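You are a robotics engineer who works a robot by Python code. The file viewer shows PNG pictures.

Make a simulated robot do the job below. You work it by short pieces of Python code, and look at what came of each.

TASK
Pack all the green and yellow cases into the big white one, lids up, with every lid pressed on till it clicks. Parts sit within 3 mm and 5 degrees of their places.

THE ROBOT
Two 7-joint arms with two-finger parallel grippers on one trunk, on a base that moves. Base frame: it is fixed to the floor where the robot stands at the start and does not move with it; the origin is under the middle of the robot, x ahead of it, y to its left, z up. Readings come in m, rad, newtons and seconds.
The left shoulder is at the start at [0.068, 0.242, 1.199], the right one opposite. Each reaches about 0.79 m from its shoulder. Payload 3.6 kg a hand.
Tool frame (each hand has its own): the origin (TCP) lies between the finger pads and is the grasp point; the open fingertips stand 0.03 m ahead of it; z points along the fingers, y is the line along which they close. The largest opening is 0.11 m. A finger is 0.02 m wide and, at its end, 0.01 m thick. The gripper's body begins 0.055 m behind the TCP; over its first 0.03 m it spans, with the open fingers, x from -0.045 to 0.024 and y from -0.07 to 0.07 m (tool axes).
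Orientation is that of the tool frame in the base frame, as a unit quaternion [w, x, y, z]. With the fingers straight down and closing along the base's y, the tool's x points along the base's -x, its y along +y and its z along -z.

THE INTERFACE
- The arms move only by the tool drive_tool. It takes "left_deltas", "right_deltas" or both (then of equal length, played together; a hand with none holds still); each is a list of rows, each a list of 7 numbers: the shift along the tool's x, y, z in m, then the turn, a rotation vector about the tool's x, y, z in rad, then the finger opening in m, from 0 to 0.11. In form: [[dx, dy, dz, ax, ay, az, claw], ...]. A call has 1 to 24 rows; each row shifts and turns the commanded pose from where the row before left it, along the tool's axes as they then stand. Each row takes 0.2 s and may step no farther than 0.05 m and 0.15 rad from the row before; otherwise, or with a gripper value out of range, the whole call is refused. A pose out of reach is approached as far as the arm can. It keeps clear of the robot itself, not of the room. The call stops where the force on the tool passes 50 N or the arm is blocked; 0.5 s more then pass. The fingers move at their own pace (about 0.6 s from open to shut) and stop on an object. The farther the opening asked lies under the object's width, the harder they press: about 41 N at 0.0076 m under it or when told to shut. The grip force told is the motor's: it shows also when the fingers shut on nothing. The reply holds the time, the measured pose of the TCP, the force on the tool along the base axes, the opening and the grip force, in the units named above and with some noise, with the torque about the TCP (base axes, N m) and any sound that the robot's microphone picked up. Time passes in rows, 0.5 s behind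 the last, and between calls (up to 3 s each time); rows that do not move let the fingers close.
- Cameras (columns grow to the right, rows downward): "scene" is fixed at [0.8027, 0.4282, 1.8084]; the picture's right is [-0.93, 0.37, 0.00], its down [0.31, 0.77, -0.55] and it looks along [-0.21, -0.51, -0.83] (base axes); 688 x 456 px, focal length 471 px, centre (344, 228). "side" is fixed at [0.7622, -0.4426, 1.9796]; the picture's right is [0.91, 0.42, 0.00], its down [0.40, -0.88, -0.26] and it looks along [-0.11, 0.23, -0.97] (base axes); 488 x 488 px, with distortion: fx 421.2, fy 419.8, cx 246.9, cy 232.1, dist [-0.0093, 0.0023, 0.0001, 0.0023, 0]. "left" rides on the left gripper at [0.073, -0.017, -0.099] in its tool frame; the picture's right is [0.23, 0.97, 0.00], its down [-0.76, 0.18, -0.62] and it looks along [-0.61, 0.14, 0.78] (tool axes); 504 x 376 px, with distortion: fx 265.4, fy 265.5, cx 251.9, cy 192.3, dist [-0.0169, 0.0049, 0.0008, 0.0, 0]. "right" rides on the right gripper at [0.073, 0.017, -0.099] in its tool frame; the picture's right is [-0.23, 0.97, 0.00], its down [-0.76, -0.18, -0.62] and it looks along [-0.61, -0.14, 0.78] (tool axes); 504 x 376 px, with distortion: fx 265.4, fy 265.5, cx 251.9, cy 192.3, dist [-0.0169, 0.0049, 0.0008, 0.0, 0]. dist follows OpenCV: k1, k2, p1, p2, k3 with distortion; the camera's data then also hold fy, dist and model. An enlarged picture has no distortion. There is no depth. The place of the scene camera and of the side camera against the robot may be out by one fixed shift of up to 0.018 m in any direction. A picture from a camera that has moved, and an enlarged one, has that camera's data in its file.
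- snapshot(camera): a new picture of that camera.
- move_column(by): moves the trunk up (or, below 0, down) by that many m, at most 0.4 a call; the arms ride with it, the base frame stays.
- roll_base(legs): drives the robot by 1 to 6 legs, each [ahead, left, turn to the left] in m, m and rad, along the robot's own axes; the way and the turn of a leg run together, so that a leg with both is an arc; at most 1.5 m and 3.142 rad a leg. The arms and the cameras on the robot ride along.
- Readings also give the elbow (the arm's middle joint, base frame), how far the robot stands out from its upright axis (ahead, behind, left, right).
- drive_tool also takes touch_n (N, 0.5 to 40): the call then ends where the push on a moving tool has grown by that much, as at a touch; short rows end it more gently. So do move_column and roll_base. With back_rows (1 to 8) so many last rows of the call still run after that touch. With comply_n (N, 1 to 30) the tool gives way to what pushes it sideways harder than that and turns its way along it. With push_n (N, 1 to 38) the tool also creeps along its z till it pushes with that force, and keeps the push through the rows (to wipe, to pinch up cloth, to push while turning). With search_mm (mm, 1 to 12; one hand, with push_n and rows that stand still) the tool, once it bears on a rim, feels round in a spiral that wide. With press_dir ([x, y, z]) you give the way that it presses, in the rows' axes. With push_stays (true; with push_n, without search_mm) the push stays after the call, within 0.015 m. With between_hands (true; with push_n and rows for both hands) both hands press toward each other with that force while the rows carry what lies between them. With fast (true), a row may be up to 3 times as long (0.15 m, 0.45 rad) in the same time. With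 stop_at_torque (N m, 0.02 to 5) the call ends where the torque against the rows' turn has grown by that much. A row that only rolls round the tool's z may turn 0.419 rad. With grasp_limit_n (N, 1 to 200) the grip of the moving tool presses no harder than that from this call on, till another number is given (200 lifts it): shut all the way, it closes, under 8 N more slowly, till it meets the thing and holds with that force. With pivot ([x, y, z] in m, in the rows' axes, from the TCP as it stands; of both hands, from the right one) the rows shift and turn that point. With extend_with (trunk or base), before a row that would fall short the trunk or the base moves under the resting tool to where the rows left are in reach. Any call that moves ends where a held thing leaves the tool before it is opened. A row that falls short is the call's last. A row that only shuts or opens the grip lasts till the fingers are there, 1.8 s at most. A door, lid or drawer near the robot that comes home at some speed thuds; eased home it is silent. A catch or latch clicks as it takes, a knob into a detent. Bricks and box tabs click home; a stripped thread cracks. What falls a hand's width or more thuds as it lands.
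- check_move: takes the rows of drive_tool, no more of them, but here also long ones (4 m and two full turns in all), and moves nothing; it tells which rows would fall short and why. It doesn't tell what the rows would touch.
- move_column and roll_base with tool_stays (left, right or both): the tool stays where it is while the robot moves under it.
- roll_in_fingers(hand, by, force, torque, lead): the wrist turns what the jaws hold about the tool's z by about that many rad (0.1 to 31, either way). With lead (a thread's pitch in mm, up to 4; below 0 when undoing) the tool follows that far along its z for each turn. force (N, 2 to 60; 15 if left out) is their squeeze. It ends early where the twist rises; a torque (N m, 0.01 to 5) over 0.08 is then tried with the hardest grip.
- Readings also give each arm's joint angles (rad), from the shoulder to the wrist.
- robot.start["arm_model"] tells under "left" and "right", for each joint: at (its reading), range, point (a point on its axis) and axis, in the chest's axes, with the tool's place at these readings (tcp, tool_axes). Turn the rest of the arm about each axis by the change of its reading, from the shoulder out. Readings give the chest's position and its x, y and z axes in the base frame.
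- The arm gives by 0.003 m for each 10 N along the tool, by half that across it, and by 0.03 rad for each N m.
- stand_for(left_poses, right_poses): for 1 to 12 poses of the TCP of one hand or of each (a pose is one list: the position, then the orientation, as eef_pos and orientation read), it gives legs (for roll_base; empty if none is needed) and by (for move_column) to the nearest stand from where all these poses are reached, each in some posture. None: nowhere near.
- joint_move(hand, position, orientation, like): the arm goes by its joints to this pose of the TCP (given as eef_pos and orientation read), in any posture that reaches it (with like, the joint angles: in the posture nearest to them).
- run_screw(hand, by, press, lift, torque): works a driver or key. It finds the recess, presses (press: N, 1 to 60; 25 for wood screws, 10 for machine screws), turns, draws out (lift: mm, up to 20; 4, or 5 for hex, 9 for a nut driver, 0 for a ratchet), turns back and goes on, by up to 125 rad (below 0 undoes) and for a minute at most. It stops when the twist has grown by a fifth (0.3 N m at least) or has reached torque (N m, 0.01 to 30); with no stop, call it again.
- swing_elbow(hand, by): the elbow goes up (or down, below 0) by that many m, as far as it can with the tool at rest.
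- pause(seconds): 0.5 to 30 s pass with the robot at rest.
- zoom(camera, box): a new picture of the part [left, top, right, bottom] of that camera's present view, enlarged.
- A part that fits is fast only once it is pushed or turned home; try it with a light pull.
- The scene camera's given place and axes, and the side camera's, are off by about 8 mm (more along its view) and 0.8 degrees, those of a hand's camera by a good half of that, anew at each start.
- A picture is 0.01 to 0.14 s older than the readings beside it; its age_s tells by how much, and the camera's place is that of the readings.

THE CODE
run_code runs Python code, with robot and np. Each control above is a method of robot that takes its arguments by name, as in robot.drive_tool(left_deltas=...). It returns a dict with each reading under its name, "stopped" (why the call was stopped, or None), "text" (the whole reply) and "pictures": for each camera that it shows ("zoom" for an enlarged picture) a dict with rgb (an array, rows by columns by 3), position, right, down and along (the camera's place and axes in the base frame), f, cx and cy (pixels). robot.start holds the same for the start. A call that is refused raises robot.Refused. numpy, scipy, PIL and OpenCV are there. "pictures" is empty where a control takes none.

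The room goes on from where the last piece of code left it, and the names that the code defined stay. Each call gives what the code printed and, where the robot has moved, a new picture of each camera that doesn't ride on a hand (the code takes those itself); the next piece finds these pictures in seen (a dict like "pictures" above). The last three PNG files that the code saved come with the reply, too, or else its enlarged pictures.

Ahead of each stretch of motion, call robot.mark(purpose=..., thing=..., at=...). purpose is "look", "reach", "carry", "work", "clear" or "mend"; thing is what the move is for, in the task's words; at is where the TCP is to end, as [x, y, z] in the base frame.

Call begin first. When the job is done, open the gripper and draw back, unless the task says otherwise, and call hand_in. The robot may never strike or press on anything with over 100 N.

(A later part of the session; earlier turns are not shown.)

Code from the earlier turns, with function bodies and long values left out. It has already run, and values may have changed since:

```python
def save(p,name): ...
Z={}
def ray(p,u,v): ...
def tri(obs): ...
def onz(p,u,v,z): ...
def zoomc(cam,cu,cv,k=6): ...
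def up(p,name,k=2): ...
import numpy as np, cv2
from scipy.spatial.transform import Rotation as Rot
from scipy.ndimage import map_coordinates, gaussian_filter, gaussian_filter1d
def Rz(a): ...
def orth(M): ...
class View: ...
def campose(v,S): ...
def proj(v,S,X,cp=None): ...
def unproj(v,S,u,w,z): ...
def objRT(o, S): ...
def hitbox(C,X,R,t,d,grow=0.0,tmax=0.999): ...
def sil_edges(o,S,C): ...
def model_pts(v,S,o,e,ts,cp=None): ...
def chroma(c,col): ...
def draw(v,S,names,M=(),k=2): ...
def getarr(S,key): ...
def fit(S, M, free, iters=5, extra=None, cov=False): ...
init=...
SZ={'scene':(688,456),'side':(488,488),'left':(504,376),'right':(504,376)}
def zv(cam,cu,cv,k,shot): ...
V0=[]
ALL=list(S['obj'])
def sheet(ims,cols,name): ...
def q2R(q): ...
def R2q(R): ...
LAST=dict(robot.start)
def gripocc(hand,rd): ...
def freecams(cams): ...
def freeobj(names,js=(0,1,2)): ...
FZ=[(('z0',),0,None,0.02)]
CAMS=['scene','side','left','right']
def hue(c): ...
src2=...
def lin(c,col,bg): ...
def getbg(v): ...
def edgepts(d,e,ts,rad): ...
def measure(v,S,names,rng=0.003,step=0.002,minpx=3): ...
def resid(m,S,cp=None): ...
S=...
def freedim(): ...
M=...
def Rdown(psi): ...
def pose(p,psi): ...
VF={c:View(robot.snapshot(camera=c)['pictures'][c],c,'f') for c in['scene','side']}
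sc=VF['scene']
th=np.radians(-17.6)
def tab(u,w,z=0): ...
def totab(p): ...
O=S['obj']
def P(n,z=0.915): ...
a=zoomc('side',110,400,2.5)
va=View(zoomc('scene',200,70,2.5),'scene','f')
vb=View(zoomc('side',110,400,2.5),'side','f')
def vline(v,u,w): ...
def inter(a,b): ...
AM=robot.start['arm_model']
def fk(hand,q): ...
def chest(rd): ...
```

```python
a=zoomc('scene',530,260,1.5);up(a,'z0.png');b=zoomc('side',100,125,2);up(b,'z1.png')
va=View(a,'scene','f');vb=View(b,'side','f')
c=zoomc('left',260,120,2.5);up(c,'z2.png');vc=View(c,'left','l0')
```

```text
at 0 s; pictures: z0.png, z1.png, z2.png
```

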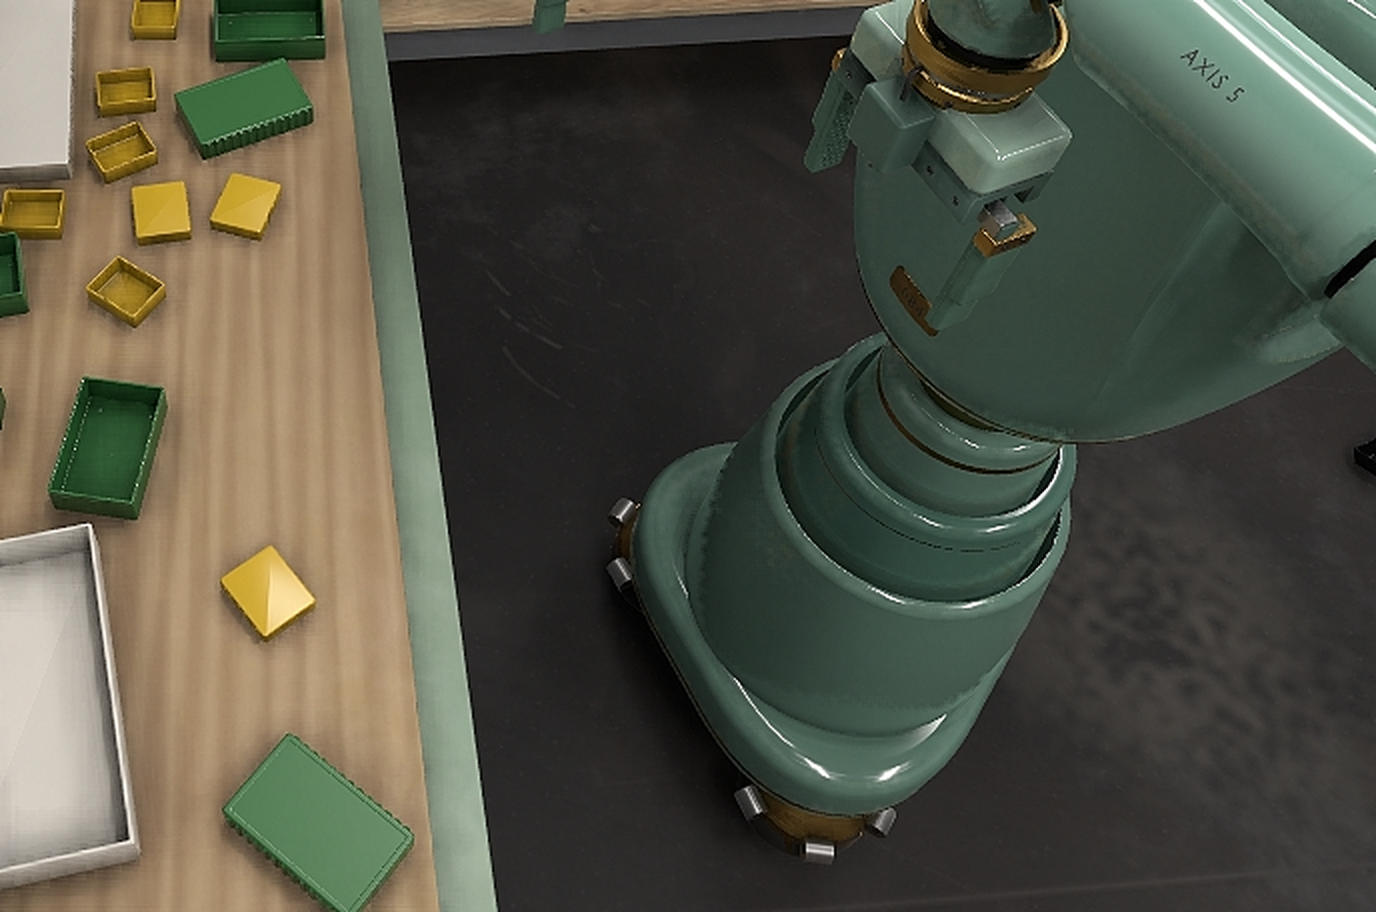

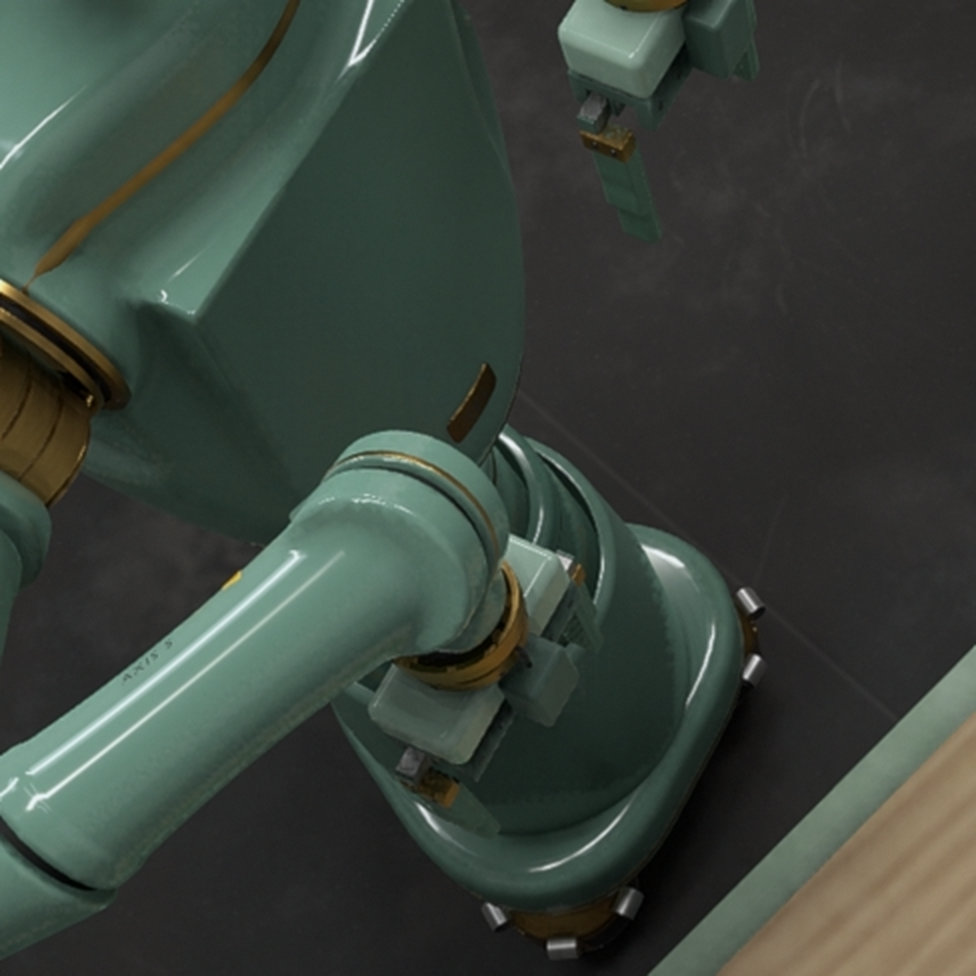

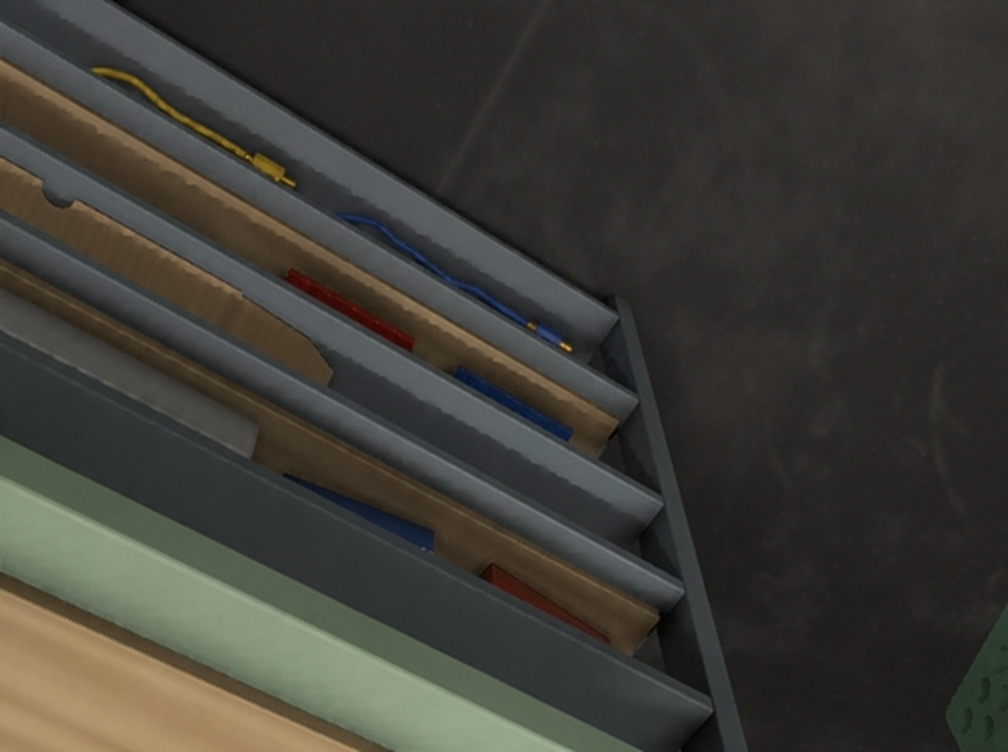

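```python
def vray(v,u,w):
    R,t,f=campose(v,S);d=R@np.array([(u-v.cx)/f,(w-v.cy)/f,1.]);return t,d/np.linalg.norm(d)
def vtri(obs):
    A=np.zeros((3,3));b=np.zeros(3);rs=[]
    for v,u,w in obs:
        o,d=vray(v,u,w);Mx=np.eye(3)-np.outer(d,d);A+=Mx;b+=Mx@o;rs.append((o,Mx))
    X=np.linalg.solve(A,b);return X,np.round([np.linalg.norm(Mx@(X-o)) for o,Mx in rs],4)
H=lambda v,u,w:(v,u/2-.25,w/2-.25)
print('badge',vtri([H(va,915,300),H(vb,471,403)]))
print('rollR',vtri([H(va,620,573),H(vb,628,903)]))
print('rollL',vtri([H(va,750,803),H(vb,752,670)]))
print('basefront',unproj(va,S,690/2,690/2,0.15),unproj(va,S,690/2,690/2,0.1))
print('cab foot',totab(unproj(vc,S,622/2,296/2,0)),totab(unproj(vc,S,610/2,300/2,0.06)))
print(vtri([H(vb,192,320),(sc,575,120)]))
```

```text
badge (array([ 0.1503, -0.    ,  0.9246]), array([0.0004, 0.0004]))
rollR (array([ 0.1806, -0.1572,  0.1394]), array([0.0009, 0.0009]))
rollL (array([0.1798, 0.1608, 0.1393]), array([0.001, 0.001]))
basefront [0.1805 0.0172 0.15  ] [0.1619 0.0049 0.1   ]
cab foot [0.5634 0.5196 0.    ] [0.5574 0.4946 0.06  ]
(array([ 0.0505, -0.0874,  1.0819]), array([0.0032, 0.0032]))
at 0 s; pictures: none, as the robot has not moved
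```

```python
FT={}
FT['r_a']=zv('right',140,185,6,'r0');FT['r_b']=zv('right',372,138,6,'r0')
FT['l_a']=zv('left',132,135,6,'l0');FT['l_b']=zv('left',372,183,6,'l0')
def fingerlines(v,hand,rd,k=2,gain=1.8):
    im=cv2.resize(np.clip(v.rgb*gain,0,255).astype(np.uint8),None,fx=k,fy=k,interpolation=cv2.INTER_CUBIC)
    R=q2R(rd[hand+'_orientation']);t=np.array(rd[hand+'_eef_pos']);op=rd[hand+'_opening']
    for s in(-1,1):
        Q=np.array([[.01,0,0],[.01,0,.03],[-.01,0,.03],[-.01,0,0]])+[0,s*op/2,0]
        uv,_=proj(v,S,Q@R.T+t);cv2.polylines(im,[np.round((uv+.5)*k-.5).astype(np.int32)],False,(255,0,0),1,cv2.LINE_AA)
        Q=np.array([[.01,0,.03],[.01,s*.01,.03],[.01,s*.01,0]])+[0,s*op/2,0]
        uv,_=proj(v,S,Q@R.T+t);cv2.polylines(im,[np.round((uv+.5)*k-.5).astype(np.int32)],False,(255,0,0),1,cv2.LINE_AA)
    return im
sheet([fingerlines(FT[k],'right' if k[0]=='r' else 'left',LAST) for k in FT],2,'z0.png')
a=zoomc('scene',415,85,6);up(a,'z1.png');a=zoomc('side',160,30,6);up(a,'z2.png')
```

```text
at 0 s; pictures: z1.png, z2.png
```

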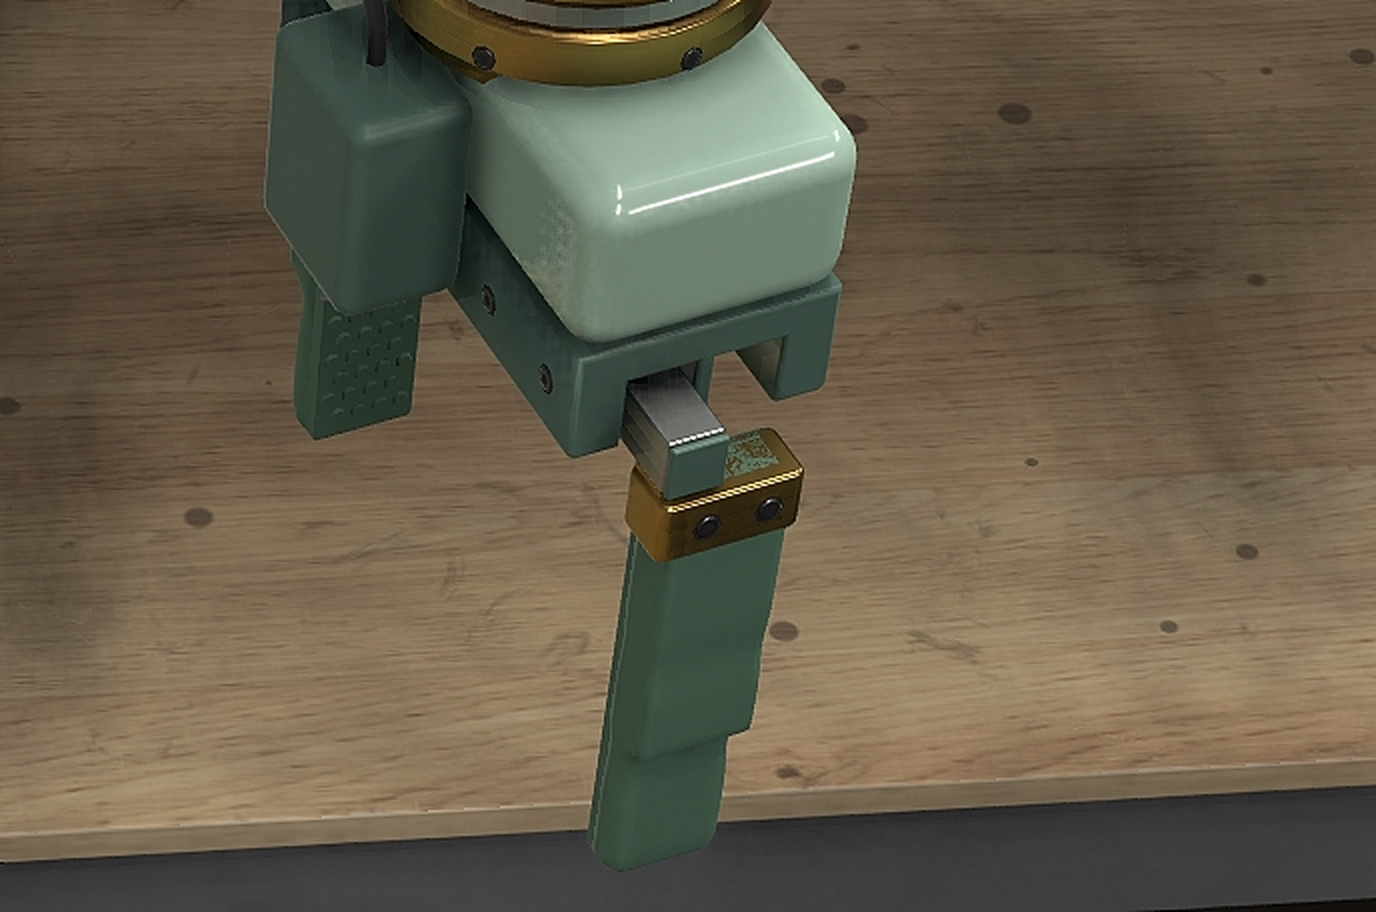

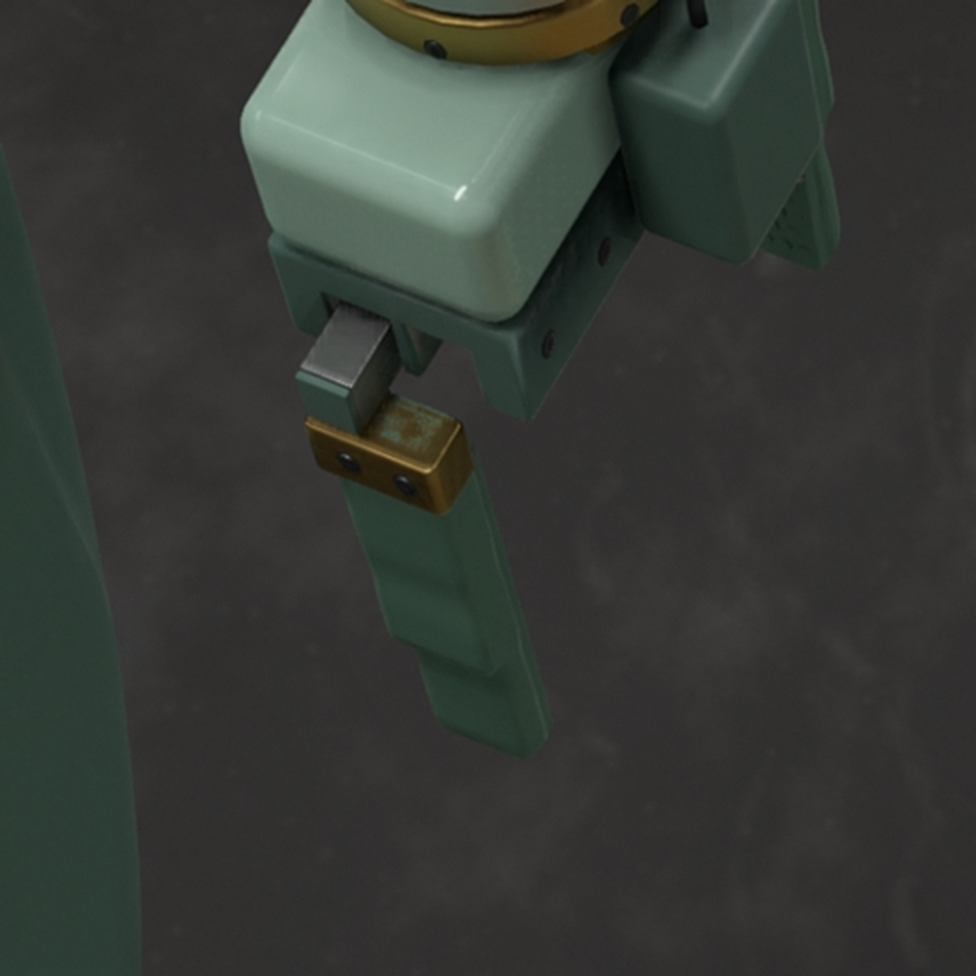

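View /workdir/runs/start0/z0.png

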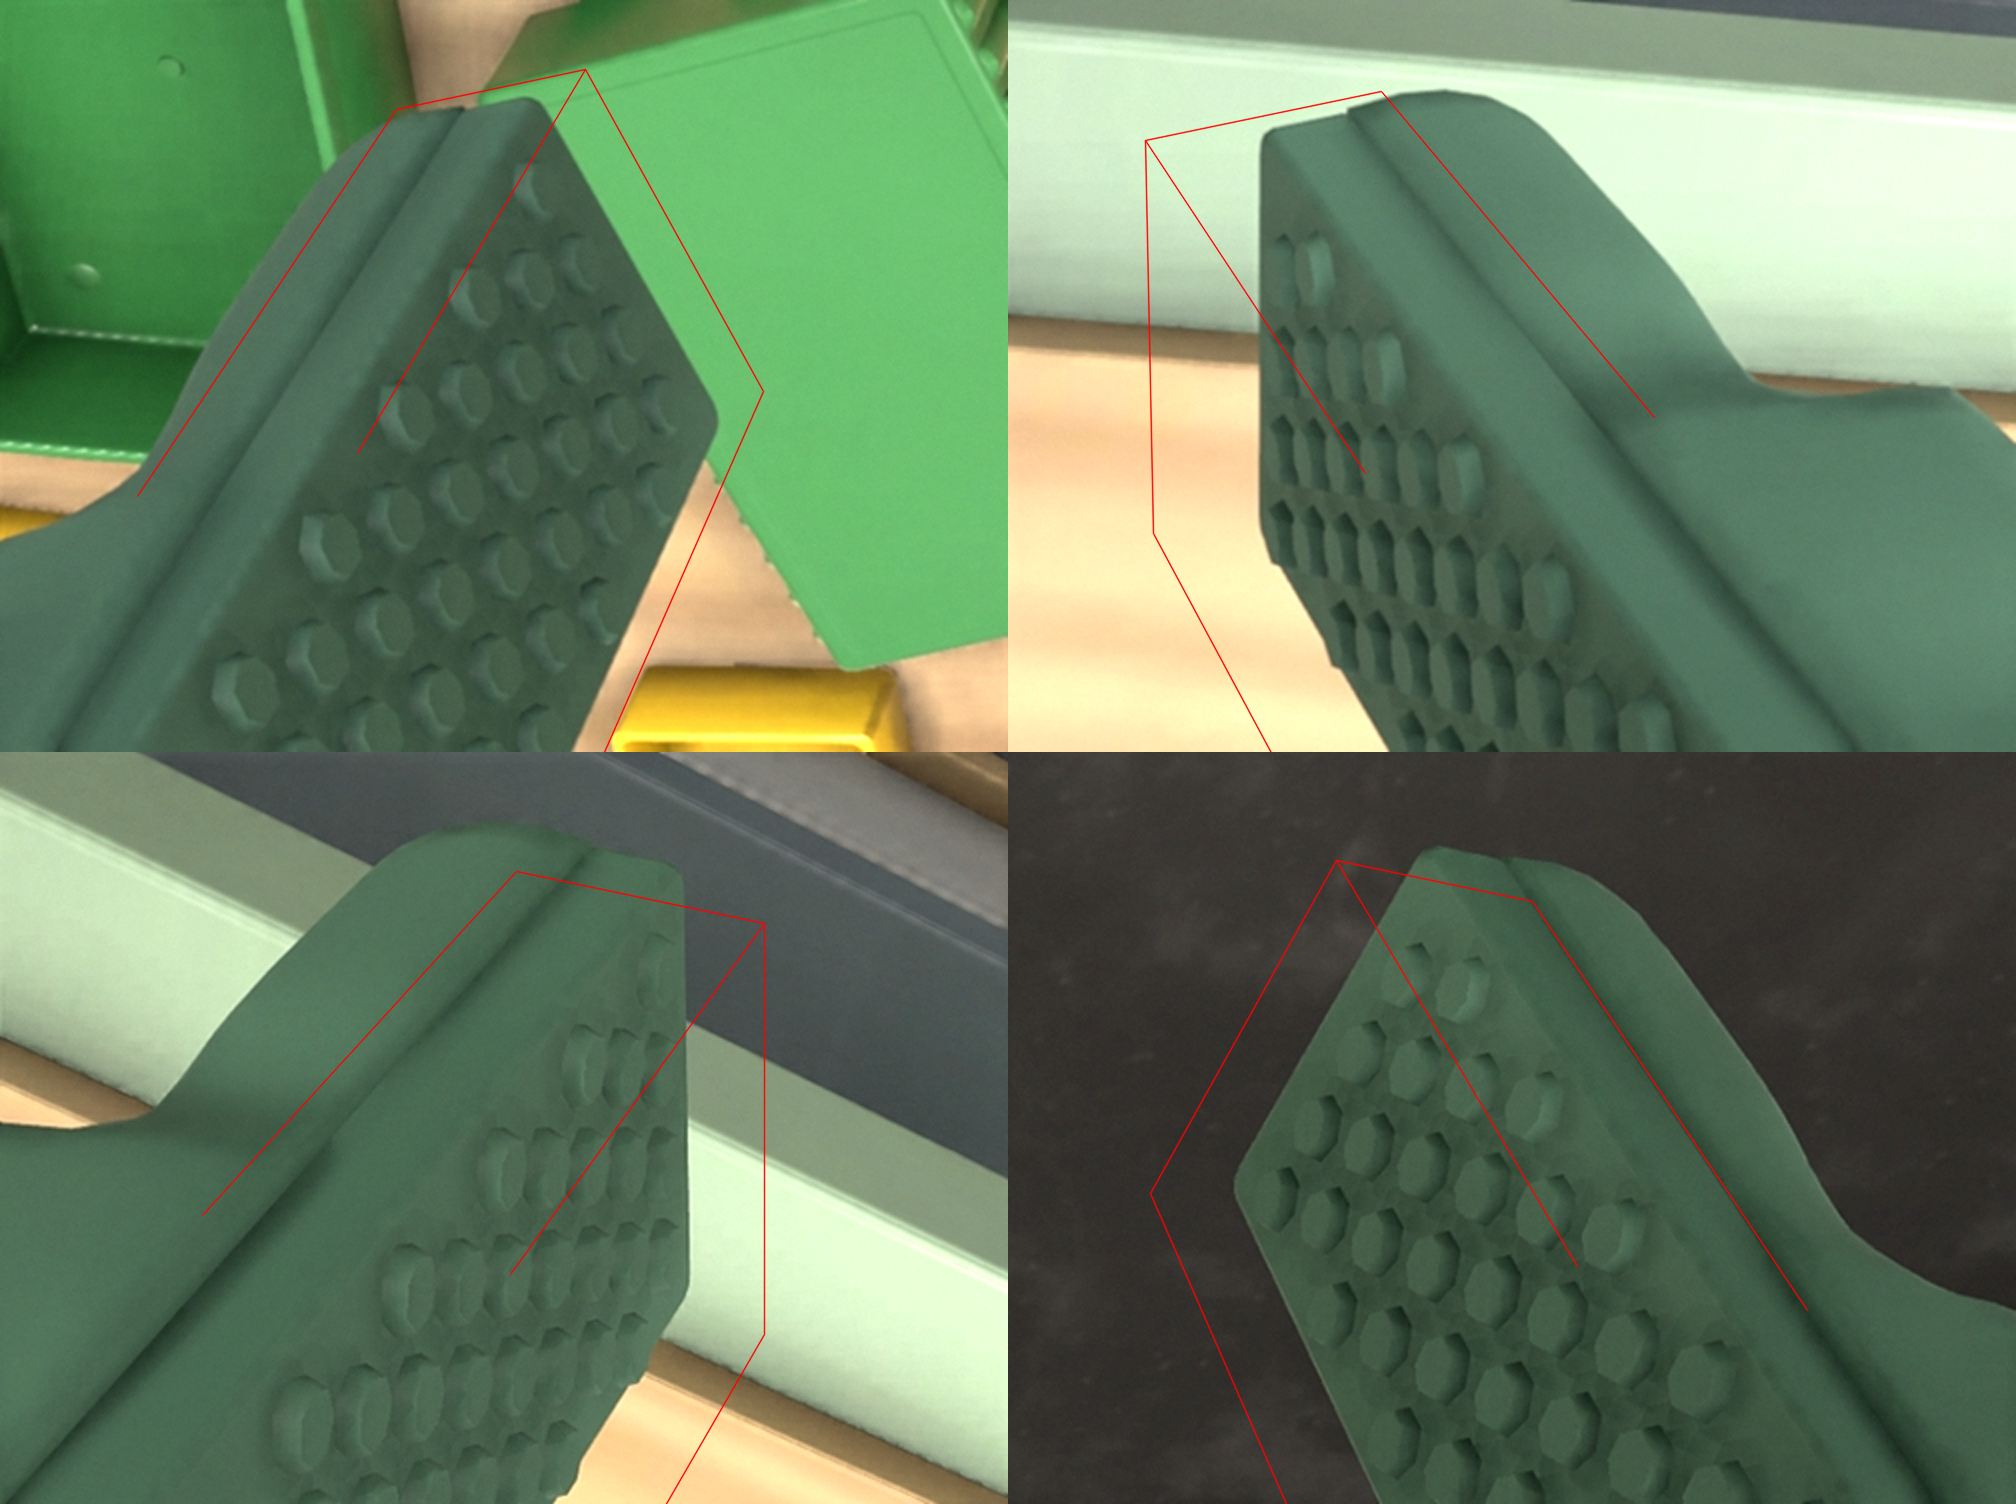

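```python
FL={'r_a':(-1,[(545,107),(715,410)],[(715,435),(573,748)],[(465,111),(520,98)],(0,0)),
'r_b':(1,[(1262,145),(1260,520)],[(1283,568),(1388,748)],[(1272,130),(1345,114)],(1008,0)),
'l_a':(-1,[(684,885),(689,1290)],[(684,1312),(577,1466)],[(595,849),(672,865)],(0,752)),
'l_b':(1,[(1420,858),(1237,1178)],[(1238,1200),(1380,1500)],[(1445,847),(1503,859)],(1008,752))}
MOUNT={}
for h,k in(('right','r_a'),('left','l_a')):
    R=q2R(LAST[h+'_orientation']);t=np.array(LAST[h+'_eef_pos']);v=FT[k]
    MOUNT[h]=(R.T@v.R0,R.T@(v.t0-t));print(h,MOUNT[h])
def toolpose(v):
    Rm,tm=MOUNT[v.cam];R=v.R0@Rm.T;return R,v.t0-R@tm
S['fing']={'g':np.array([0.0105,0.0005,0.03])}
def fingres(S):
    hw,py,tz=S['fing']['g'];r=0.001;out=[]
    for k,(s,la,lb,lc,off) in FL.items():
        v=FT[k];Rt,tt=toolpose(v);R,t,f=campose(v,S)
        if v.shot in S['shot']:
            S2=dict(S);S2['shot']={};R,t,f=campose(v,S2)
        R=Rt.T@R;t=Rt.T@(t-tt);y=s*(0.055+py+r)
        for L,p0,dv,outw in((la,[0,y,tz-r],[1,0,0],[0,-s,1]),(lb,[-hw+r,y,0],[0,0,1],[-1,-s,0]),(lc,[hw-r,y,tz-r],[0,1,0],[1,0,1])):
            for u,w in L:
                d=R@np.array([((u-off[0])/2-.25-v.cx)/f,((w-off[1])/2-.25-v.cy)/f,1.]);n=np.cross(d,dv);n/=np.linalg.norm(n)
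                if n@outw<0:n=-n
                out.append((n@(t-np.array(p0))-r)/0.0002)
    return np.array(out)
FF=[(('fing','g'),0,0.0103,0.0005),(('fing','g'),1,0.0003,0.0004),(('fing','g'),2,0.03,0.0002)]
def freeshots(shots,sr=0.0007,st=0.0003):
    F=[]
    for s in shots:
        S['shot'].setdefault(s,np.zeros(6));F+=[(('shot',s),j,0,sr if j<3 else st) for j in range(6)]
    return F
for it in range(2):
    M=[m for v in V0 for m in measure(v,S,ALL,0.0015,0.003)]
    e=fit(S,M,freecams(CAMS)+FZ+freeobj(ALL)+freedim()+FF+freeshots(['r0','l0']),3,extra=fingres)
print(e,S['cam'],S['z0'],S['dim'],S['fing'],S['shot']);print(fingres(S).round(1))
tgt=tab(0.315,0.22)[:2]-np.array(LAST['robot x, y, heading'][:2]);a=th
Vm=np.array([[np.sin(a),-(1-np.cos(a))],[1-np.cos(a),np.sin(a)]])/a;leg=np.linalg.solve(Vm,tgt);print(leg)
robot.mark(purpose='reach',thing='yellow lid',at=[float(x) for x in tab(0.715,-0.03,1.15)])
LAST=robot.roll_base(legs=[[float(leg[0]),float(leg[1]),float(a)]]);print(LAST['text'])
print(totab(LAST['robot x, y, heading'][:2]))
```

```text
right (array([[-0.2273, -0.7616, -0.6069],
       [ 0.9738, -0.1779, -0.1415],
       [-0.0002, -0.6231,  0.7821]]), array([ 0.0725,  0.0169, -0.0988]))
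left (array([[ 0.2253, -0.7622, -0.6068],
       [ 0.9743,  0.1758,  0.1408],
       [-0.0006, -0.623 ,  0.7822]]), array([ 0.0739, -0.0152, -0.0989]))
0.00010053928859665313 {'scene': array([-0.0034, -0.0019,  0.0045,  0.0014, -0.0009,  0.0022,  0.    ]), 'side': array([ 0.0058,  0.0034, -0.0015, -0.002 ,  0.0137, -0.0094,  0.    ]), 'left': array([ 0.0065, -0.0028,  0.0014, -0.0045, -0.0003,  0.0094,  0.    ]), 'right': array([ 0.0022,  0.0012, -0.0017,  0.0032, -0.0019,  0.0027,  0.    ])} [0.8734] {'yb': array([0.0504, 0.0406, 0.0176]), 'yl': array([0.0554, 0.0454, 0.0129, 0.0004]), 'gb': array([0.1008, 0.0637, 0.0283]), 'gl': array([0.1063, 0.066 , 0.0212, 0.0016]), 'wb': array([0.2261, 0.1185, 0.0389]), 'wl': array([ 0.2335,  0.1255,  0.0219, -0.    ])} {'g': array([0.0101, 0.0009, 0.03  ])} {'r0': array([-0.0001, -0.    ,  0.0002,  0.    ,  0.0001,  0.0001]), 'l0': array([ 0.    ,  0.0002, -0.0002, -0.    , -0.    , -0.0001])}
[ 0.2 -0.3 -0.1 -0.1 -0.5 -0.2  0.   0.2 -0.4 -0.2  0.   0.1  0.2 -0.2  0.7 -0.7  0.4  0.4 -0.2 -0.1  0.2  0.2 -0.1 -0.1]
[0.3433 0.171 ]
t: 4.7
left_eef_pos: [0.7056, 0.0816, 1.2113]
left_orientation: [0.001, 0.161, 0.987, -0.001]
left_contact_force: [-0.8, 0.7, -0.4]
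left_wrist_torque: [0.01, 0.0, -0.01]
left_opening: 0.1099
left_finger_force: 0.0
left_joint angles: [2.389, 0.506, -1.613, 2.002, 2.859, -1.934, 2.117]
left_elbow: [0.7529, 0.368, 1.3792]
right_eef_pos: [0.6579, -0.2564, 1.1531]
right_orientation: [0.0, 0.16, 0.987, 0.0]
right_contact_force: [1.1, 0.4, 0.2]
right_wrist_torque: [0.0, -0.01, 0.0]
right_opening: 0.1099
right_finger_force: 0.0
right_joint angles: [2.128, 0.993, -1.587, 2.042, -1.984, 2.201, -2.838]
right_elbow: [0.4361, -0.429, 1.2767]
trunk travel left (down, up): [-0.315, 0.448]
robot x, y, heading: [0.359, 0.1126, -0.322]
stands out: [0.457, 0.318, 0.426, 0.552]
chest position: [0.4051, 0.0955, 1.2011]
chest axes: [[0.9394, -0.3152, -0.1348], [0.3182, 0.948, 0.0003], [0.1277, -0.0432, 0.9909]]
[0.3081 0.2159 0.    ]
at 5 s; pictures: scene, side
```

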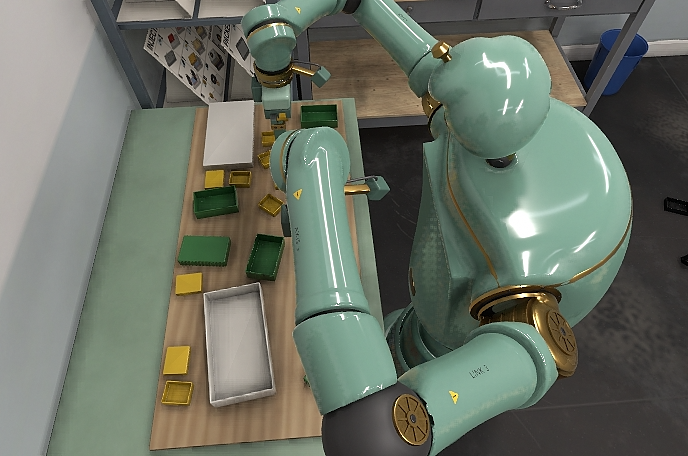

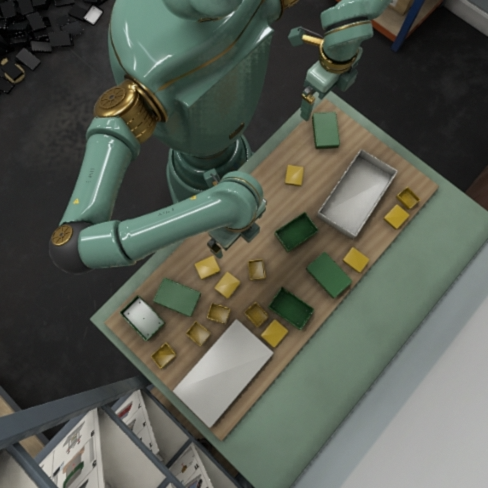

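```python
for h in['right','left']:
    for i in range(3):
        p=robot.snapshot(camera=h)['pictures'][h];print(h,p['position'],p['right'],p['along'],p['age_s'])
    up(p,'z%d.png'%(h=='left'))
    v=View(p,h,'x');R=q2R(LAST[h+'_orientation']);t=np.array(LAST[h+'_eef_pos']);print(R.T@v.R0,R.T@(v.t0-t))
print(repr(LAST['left_orientation']),repr(LAST['left_eef_pos']))
```

```text
right [ 0.5944 -0.217   1.2522] [0.5247 0.8513 0.0004] [ 0.5294 -0.326  -0.7833] 0.03
right [ 0.5944 -0.217   1.2522] [0.5247 0.8513 0.0004] [ 0.5294 -0.326  -0.7833] 0.03
right [ 0.5944 -0.217   1.2522] [0.5247 0.8513 0.0004] [ 0.5294 -0.326  -0.7833] 0.03
[[-0.2289 -0.7624 -0.6053]
 [ 0.9734 -0.1795 -0.142 ]
 [-0.0004 -0.6217  0.7832]] [ 0.0727  0.0173 -0.0991]
left [0.6293 0.0902 1.3085] [ 0.0929  0.9957 -0.0014] [ 0.621  -0.059  -0.7816] 0.027
left [0.6293 0.0902 1.3085] [ 0.0929  0.9957 -0.0014] [ 0.621  -0.059  -0.7816] 0.027
left [0.6293 0.0902 1.3085] [ 0.0929  0.9957 -0.0014] [ 0.621  -0.059  -0.7816] 0.027
[[ 0.2284 -0.7621 -0.6058]
 [ 0.9736  0.1783  0.1427]
 [-0.0007 -0.6224  0.7827]] [ 0.0749 -0.0163 -0.0973]
[0.001, 0.161, 0.987, -0.001] [0.7056, 0.0816, 1.2113]
at 5 s; pictures: z0.png, z1.png
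```

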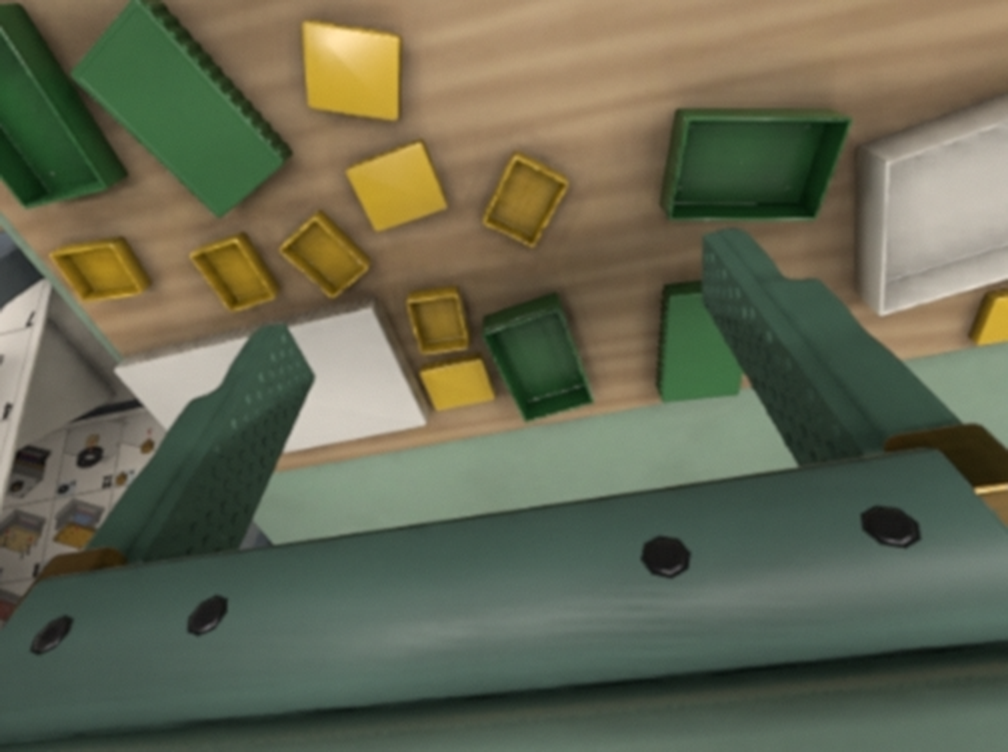

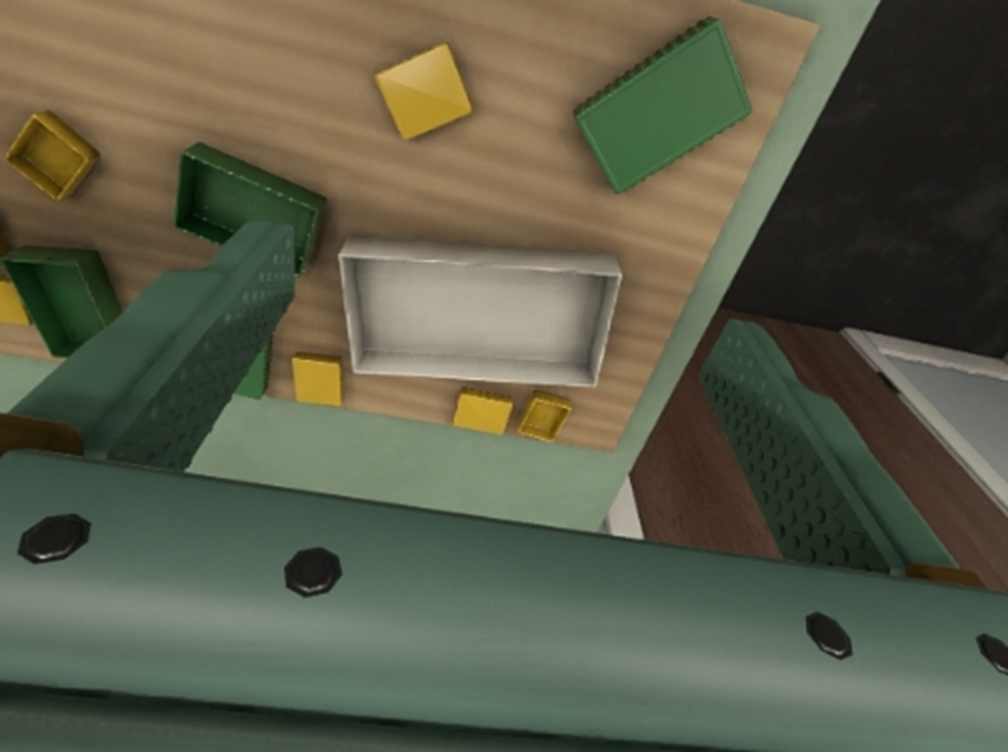

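```python
Rm=orth(np.array([[-0.2280,-0.7620,-0.6061],[0.9736,-0.1784,-0.1419],[0,-0.6225,0.7826]]))
MOUNT['right']=(Rm,np.array([0.0726,0.0171,-0.099]));MOUNT['left']=(np.diag([1,-1,1])@Rm@np.diag([-1,1,1]),np.array([0.0726,-0.0171,-0.099]))
def gripocc2(v,op):
    R,t=toolpose(v)
    o=[(R,t+R@np.array([-0.0115,0,-0.086]),[0.072,0.2,0.032])]
    for s in(-1,1):
        o.append((R,t+R@np.array([0,s*(op/2+0.006),-0.055]),[0.023,0.014,0.0865]))
        o.append((R,t+R@np.array([0,s*(op/2+0.010),-0.055]),[0.027,0.022,0.062]))
    return o
SHOT=[0]
def corners(o):
    R,t=objRT(o,S);d=S['dim'][o['t']]
    return np.array([[a*d[0]/2,b*d[1]/2,c*d[2]] for a in(-1,1) for b in(-1,1) for c in(0,1)])@R.T+t
def look(cam,names,kmax=6,shot=None,pad=6):
    p=robot.snapshot(camera=cam)['pictures'][cam]
    if shot is None:
        SHOT[0]+=1;shot=cam[0]+'%d'%SHOT[0] if cam in('left','right') else 'f'
    v0=View(p,cam,shot);W,H=SZ[cam];out=[]
    for nm in names:
        uv,z=proj(v0,S,corners(S['obj'][nm]))
        if (z<0.02).any():continue
        lo=np.clip(uv.min(0)-pad,0,[W,H]);hi=np.clip(uv.max(0)+pad,0,[W,H])
        if (hi-lo).min()<2*pad+4: continue
        k=max(1.01,min(kmax,W/(hi[0]-lo[0]),H/(hi[1]-lo[1])));c=(lo+hi)/2
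        v=zv(cam,c[0],c[1],k,shot);v.names=[nm]
        if cam in('left','right'): v.occ=gripocc2(v,LAST[cam+'_opening'])
        out.append(v)
    return out
for v in V0:
    if v.cam in('left','right'): v.occ=gripocc2(v,0.11)
V1=look('right',[n for n in ALL if n not in('YL6','YB6','GL3','YL5')])+look('left',['YB4','GB3','GB2','YL5','GL3','WB','YL4','YL6','YB6'])
def meas(Vs,rng,step=0.003): return [m for v in Vs for m in measure(v,S,getattr(v,'names',None) or ALL,rng,step)]
shots=['r0','l0']+sorted({v.shot for v in V1})
for rng,rob in[(0.005,0.002),(0.002,0),(0.0015,0)]:
    M=meas(V0,0.0015)+meas(V1,rng)
    for m in M:m['rob']=rob if m['v'] in V1 else 0
    e=fit(S,M,freecams(CAMS)+FZ+freeobj(ALL)+freedim()+FF+freeshots(shots,0.001,0.001),3,extra=fingres)
print(e,S['cam'],S['z0'],S['dim'],S['fing'],S['shot'],sep='\n');print(fingres(S).round(1))
sheet([draw(v,S,v.names,M,k=1) for v in V1[:16]],4,'z0.png');sheet([draw(v,S,v.names,M,k=1) for v in V1[16:]],3,'z1.png')
```

```text
0.00010448661921479356
{'scene': array([-0.0031, -0.0015,  0.0055,  0.0008,  0.0004,  0.    ,  0.    ]), 'side': array([ 0.0059,  0.0042, -0.0004, -0.0023,  0.0138, -0.011 ,  0.    ]), 'left': array([ 0.0033, -0.0035,  0.0013, -0.0025, -0.0012,  0.0087,  0.    ]), 'right': array([ 0.0001,  0.0012, -0.0008,  0.0032, -0.0021,  0.0027,  0.    ])}
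[0.8727]
{'yb': array([0.0505, 0.0406, 0.0177]), 'yl': array([0.0555, 0.0454, 0.013 , 0.0004]), 'gb': array([0.1009, 0.0638, 0.0284]), 'gl': array([0.1065, 0.066 , 0.0213, 0.0017]), 'wb': array([0.2274, 0.1188, 0.0383]), 'wl': array([ 0.2339,  0.1256,  0.0223, -0.    ])}
{'g': array([0.0101, 0.001 , 0.03  ])}
{'r0': array([ 0.0005,  0.0012,  0.0001, -0.0007,  0.0006,  0.0003]), 'l0': array([-0.    ,  0.0006,  0.    ,  0.0003, -0.0007, -0.0011]), 'l2': array([-0.0007, -0.0004,  0.0003,  0.0005, -0.0005,  0.0012]), 'r1': array([-0.0006, -0.001 , -0.0002, -0.0001,  0.0007, -0.0004])}
[ 0.4 -0.3 -0.2 -0.2 -0.1  0.2 -0.2  0.1 -0.3 -0.1 -0.2 -0.1 -0.3 -0.6  1.1 -0.4 -0.4 -0.4  0.1 -0.1  0.1 -0.1  0.5  0.5]
at 5 s; pictures: z1.png
```

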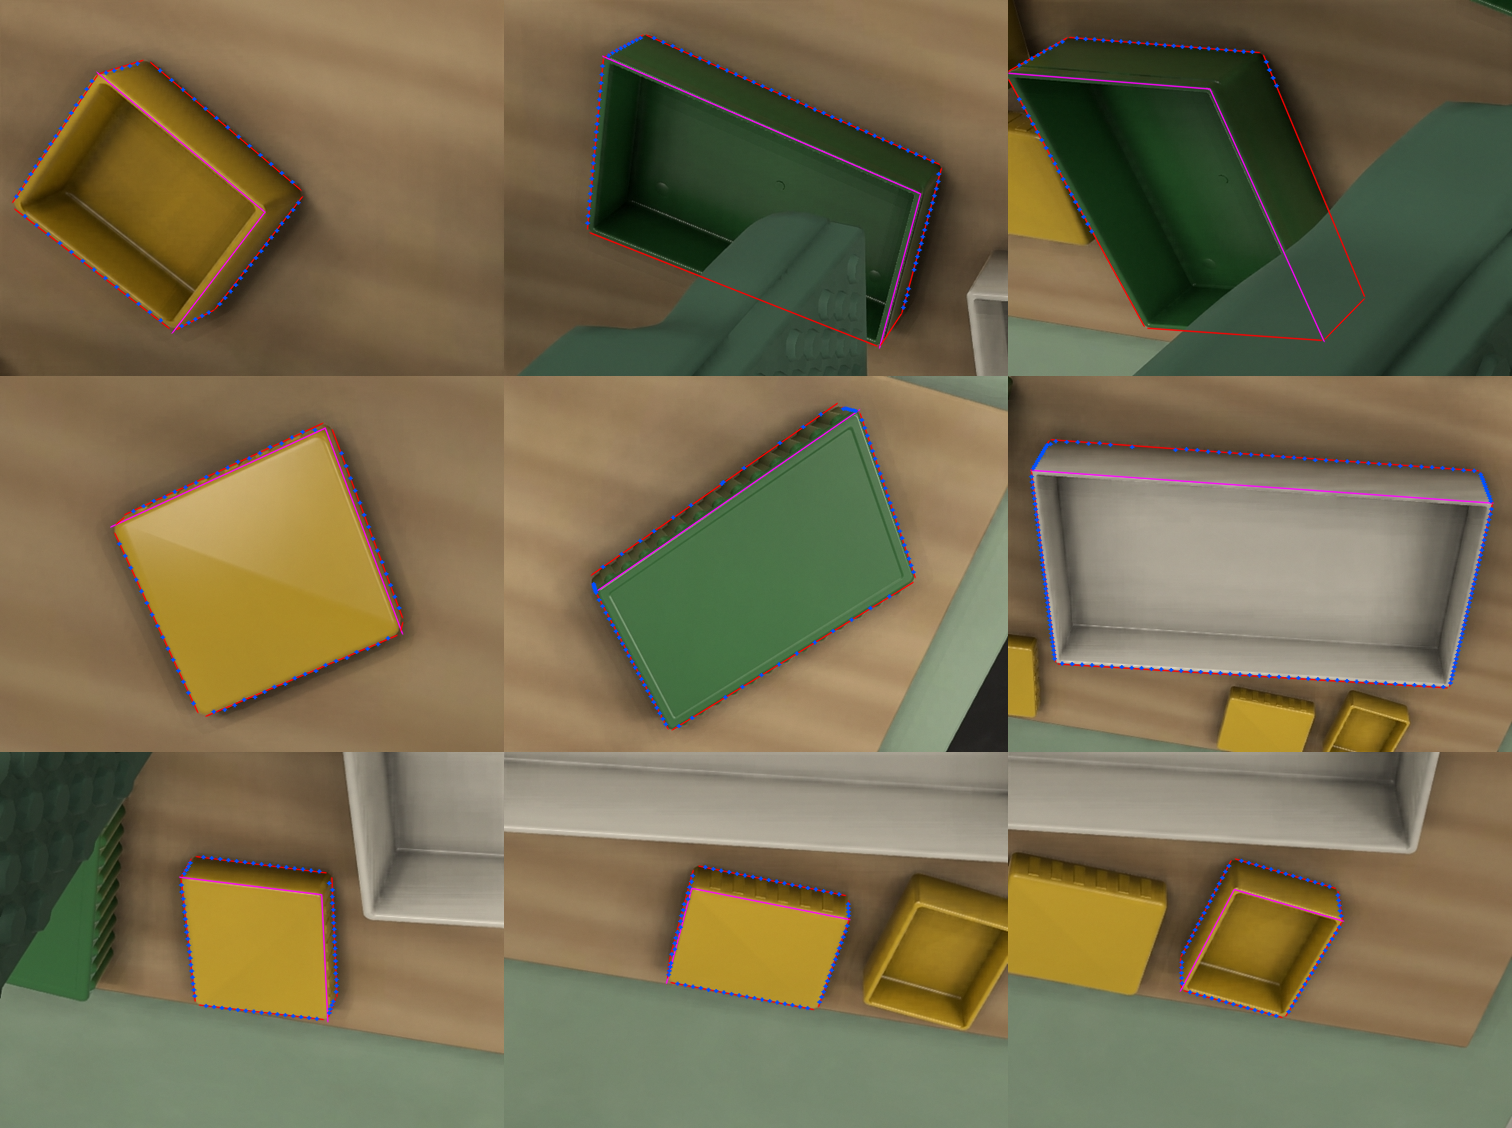

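```python
src3=r'''
def curve(pts,rads):
    pts=[np.array(p,float) for p in pts];out=[pts[0]]
    def line(a,b):
        n=max(1,int(np.linalg.norm(b-a)/0.0005))
        for i in range(1,n+1): out.append(a+(b-a)*i/n)
    for i in range(1,len(pts)-1):
        a,b,c=pts[i-1],pts[i],pts[i+1];ra,rc=rads[i-1]
        la=np.linalg.norm(b-out[-1]);lc=np.linalg.norm(c-b)
        p=b+(out[-1]-b)/max(la,1e-9)*min(ra,la);q=b+(c-b)/max(lc,1e-9)*min(rc,lc*(0.5 if i<len(pts)-2 else 1))
        line(out[-1],p)
        for s in np.linspace(0,1,120)[1:]: out.append((1-s)**2*p+2*s*(1-s)*b+s*s*q)
    line(out[-1],pts[-1]);return np.array(out)
def psi_of(R): return np.arctan2(-R[0,1],R[1,1])
def plan(T0,T1,dpsi,via=(),rads=None,op0=None,op1=None,rot='xy',vmax=0.046,wmax=0.143,ease=(2,3),oprange=(0.15,0.8),n=None):
    (R0,t0),(R1,t1)=T0,T1
    C=curve([t0]+list(via)+[t1],rads or [(0.03,0.06)]*len(via));dp=np.linalg.norm(np.diff(C,axis=0),axis=1)
    g=np.linalg.norm(np.diff(C[:,:2],axis=0),axis=1) if rot=='xy' else dp
    if g.sum()<1e-6:g=dp+1e-9
    fr=np.r_[0,np.cumsum(g)]/g.sum()
    rv=Rot.from_matrix((Rz(dpsi)@R0).T@R1).as_rotvec()
    cost=np.r_[0,np.cumsum(np.maximum(dp/vmax,np.diff(fr)*(abs(dpsi)+np.linalg.norm(rv))/wmax))+1e-12*np.arange(len(dp))]
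    k=1
    while True:
        w=np.array([min(1,(i+1)/(ease[0]+1),(k-i)/(ease[1]+1)) for i in range(k)])
        if w.sum()>=cost[-1] and (n is None or k>=n):break
        k+=1
    s=np.cumsum(w)/w.sum()*cost[-1];out=[]
    for si in s:
        p=np.array([np.interp(si,cost,C[:,j]) for j in range(3)]);f=np.interp(si,cost,fr)
        a=np.clip((f-oprange[0])/(oprange[1]-oprange[0]),0,1)
        out.append((Rz(dpsi*f)@R0@Rot.from_rotvec(rv*f).as_matrix(),p,op0+(op1-op0)*(1 if (a>0 and abs(op1-op0)<0.03) else a)))
    return out
def torows(T0,seq):
    R,t=T0;rows=[]
    for R1,t1,op in seq:
        rows.append([float(x) for x in np.r_[R.T@(t1-t),Rot.from_matrix(R.T@R1).as_rotvec(),np.clip(op,0,0.11)]]);R,t=R1,t1
    return rows
def wrap(a): return (a+np.pi)%(2*np.pi)-np.pi
def brief(r,hand):
    R=q2R(r[hand+'_orientation']);e=np.array(r[hand+'_eef_pos'])-EST[hand][1];re=Rot.from_matrix(R@EST[hand][0].T).as_rotvec()
    print('t',r['t'],hand,'pos',r[hand+'_eef_pos'],'read-est mm',(e*1e3).round(1),'deg',np.degrees(re).round(2),'F',r[hand+'_contact_force'],'T',r[hand+'_wrist_torque'],'open',r[hand+'_opening'],'grip',r[hand+'_finger_force'])
    print('   q',r[hand+'_joint angles'],'elbow(tab)',totab(r[hand+'_elbow']).round(3),'chest',r['chest position'],'stopped',r['stopped'])
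    known={'stopped','text','t','trunk travel left (down, up)','robot x, y, heading','stands out','chest position','chest axes','pictures'}
    for k in r:
        if k not in known and not(k.split('_')[0] in('left','right') and k.split('_',1)[-1] in('eef_pos','orientation','contact_force','wrist_torque','opening','finger_force','joint angles','elbow')): print('   >>',k,':',r[k])
def run(hand,seq,check=True,**kw):
    global LAST
    for i in range(0,len(seq),24):
        part=seq[i:i+24];rows=torows(EST[hand],part)
        if check:
            c=robot.check_move(**{hand+'_deltas':rows})['text']
            if 'every row is in reach' not in c: raise RuntimeError(c)
        r=robot.drive_tool(**{hand+'_deltas':rows},**kw);LAST=r;LOG.append(r)
        EST[hand]=(part[-1][0],part[-1][1]);OP[hand]=part[-1][2]
        if r['stopped'] or 'push_n' in kw:
            EST[hand]=(EST[hand][0],np.array(r[hand+'_eef_pos']))
        brief(r,hand)
        if r['stopped']:break
    return r
def mark(p,thing,at): robot.mark(purpose=p,thing=thing,at=[round(float(x),4) for x in at])
def truetool(v):
    # tool pose from the fitted camera pose of this shot
    Rt,tt=toolpose(v);e=S['shot'].get(v.shot,np.zeros(6));dR=Rot.from_rotvec(e[:3]).as_matrix()
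    tc=v.t0+v.R0@S['cam'][v.cam][3:6]
    return dR@Rt,tc+e[3:6]+dR@(tt-tc)
'''
open('mot.py','w').write(src3);exec(src3)
LOG=[LAST]
EST={'right':truetool(V1[0]),'left':truetool(V1[-1])};OP={'right':0.11,'left':0.11}
for h in EST:print(h,EST[h][1],LAST[h+'_eef_pos'],np.degrees(psi_of(EST[h][0])),EST[h][0][:,2])
O=S['obj']
def near(a,ref,per=np.pi): return a+per*np.round((ref-a)/per)
PSI={h:psi_of(EST[h][0]) for h in EST}
def psit(deg): return np.radians(deg)+th
z0=S['z0'][0]
ps=near(O['YL1']['p'][2],psit(-112));tg=np.array([*O['YL1']['p'][:2],z0+0.03+0.045])
seq=plan(EST['right'],(Rdown(ps),tg),ps-PSI['right'],via=[tg+[0,0,0.09]],rads=[(0.1,0.06)],op0=0.11,op1=0.064,rot='all')
print(len(seq));mark('reach','yellow lid',tg)
run('right',seq);PSI['right']=ps
p=robot.snapshot(camera='right')['pictures']['right'];up(p,'z0.png')
```

```text
right [ 0.6577 -0.2555  1.1528] [0.6579, -0.2564, 1.1531] -18.4817055878239 [ 0.0003  0.0002 -1.    ]
left [0.7043 0.0827 1.2109] [0.7056, 0.0816, 1.2113] -18.487302591605122 [ 0.002  -0.0022 -1.    ]
17
t 8.5 right pos [0.5935, -0.3172, 0.95] read-est mm [1.8 0.2 2.3] deg [-0.05  0.1  -0.09] F [-0.3, 0.2, 0.1] T [0.0, -0.02, 0.03] open 0.0643 grip 0.1
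   q [1.511, 1.353, -1.578, 2.26, -2.265, 1.744, -0.819] elbow(tab) [ 0.462 -0.327  1.179] chest [0.4052, 0.0956, 1.2011] stopped None
   >> right joints allow a turn about the tool's z of : [3.84, -2.269]
at 8 s; pictures: scene, side, z0.png
```

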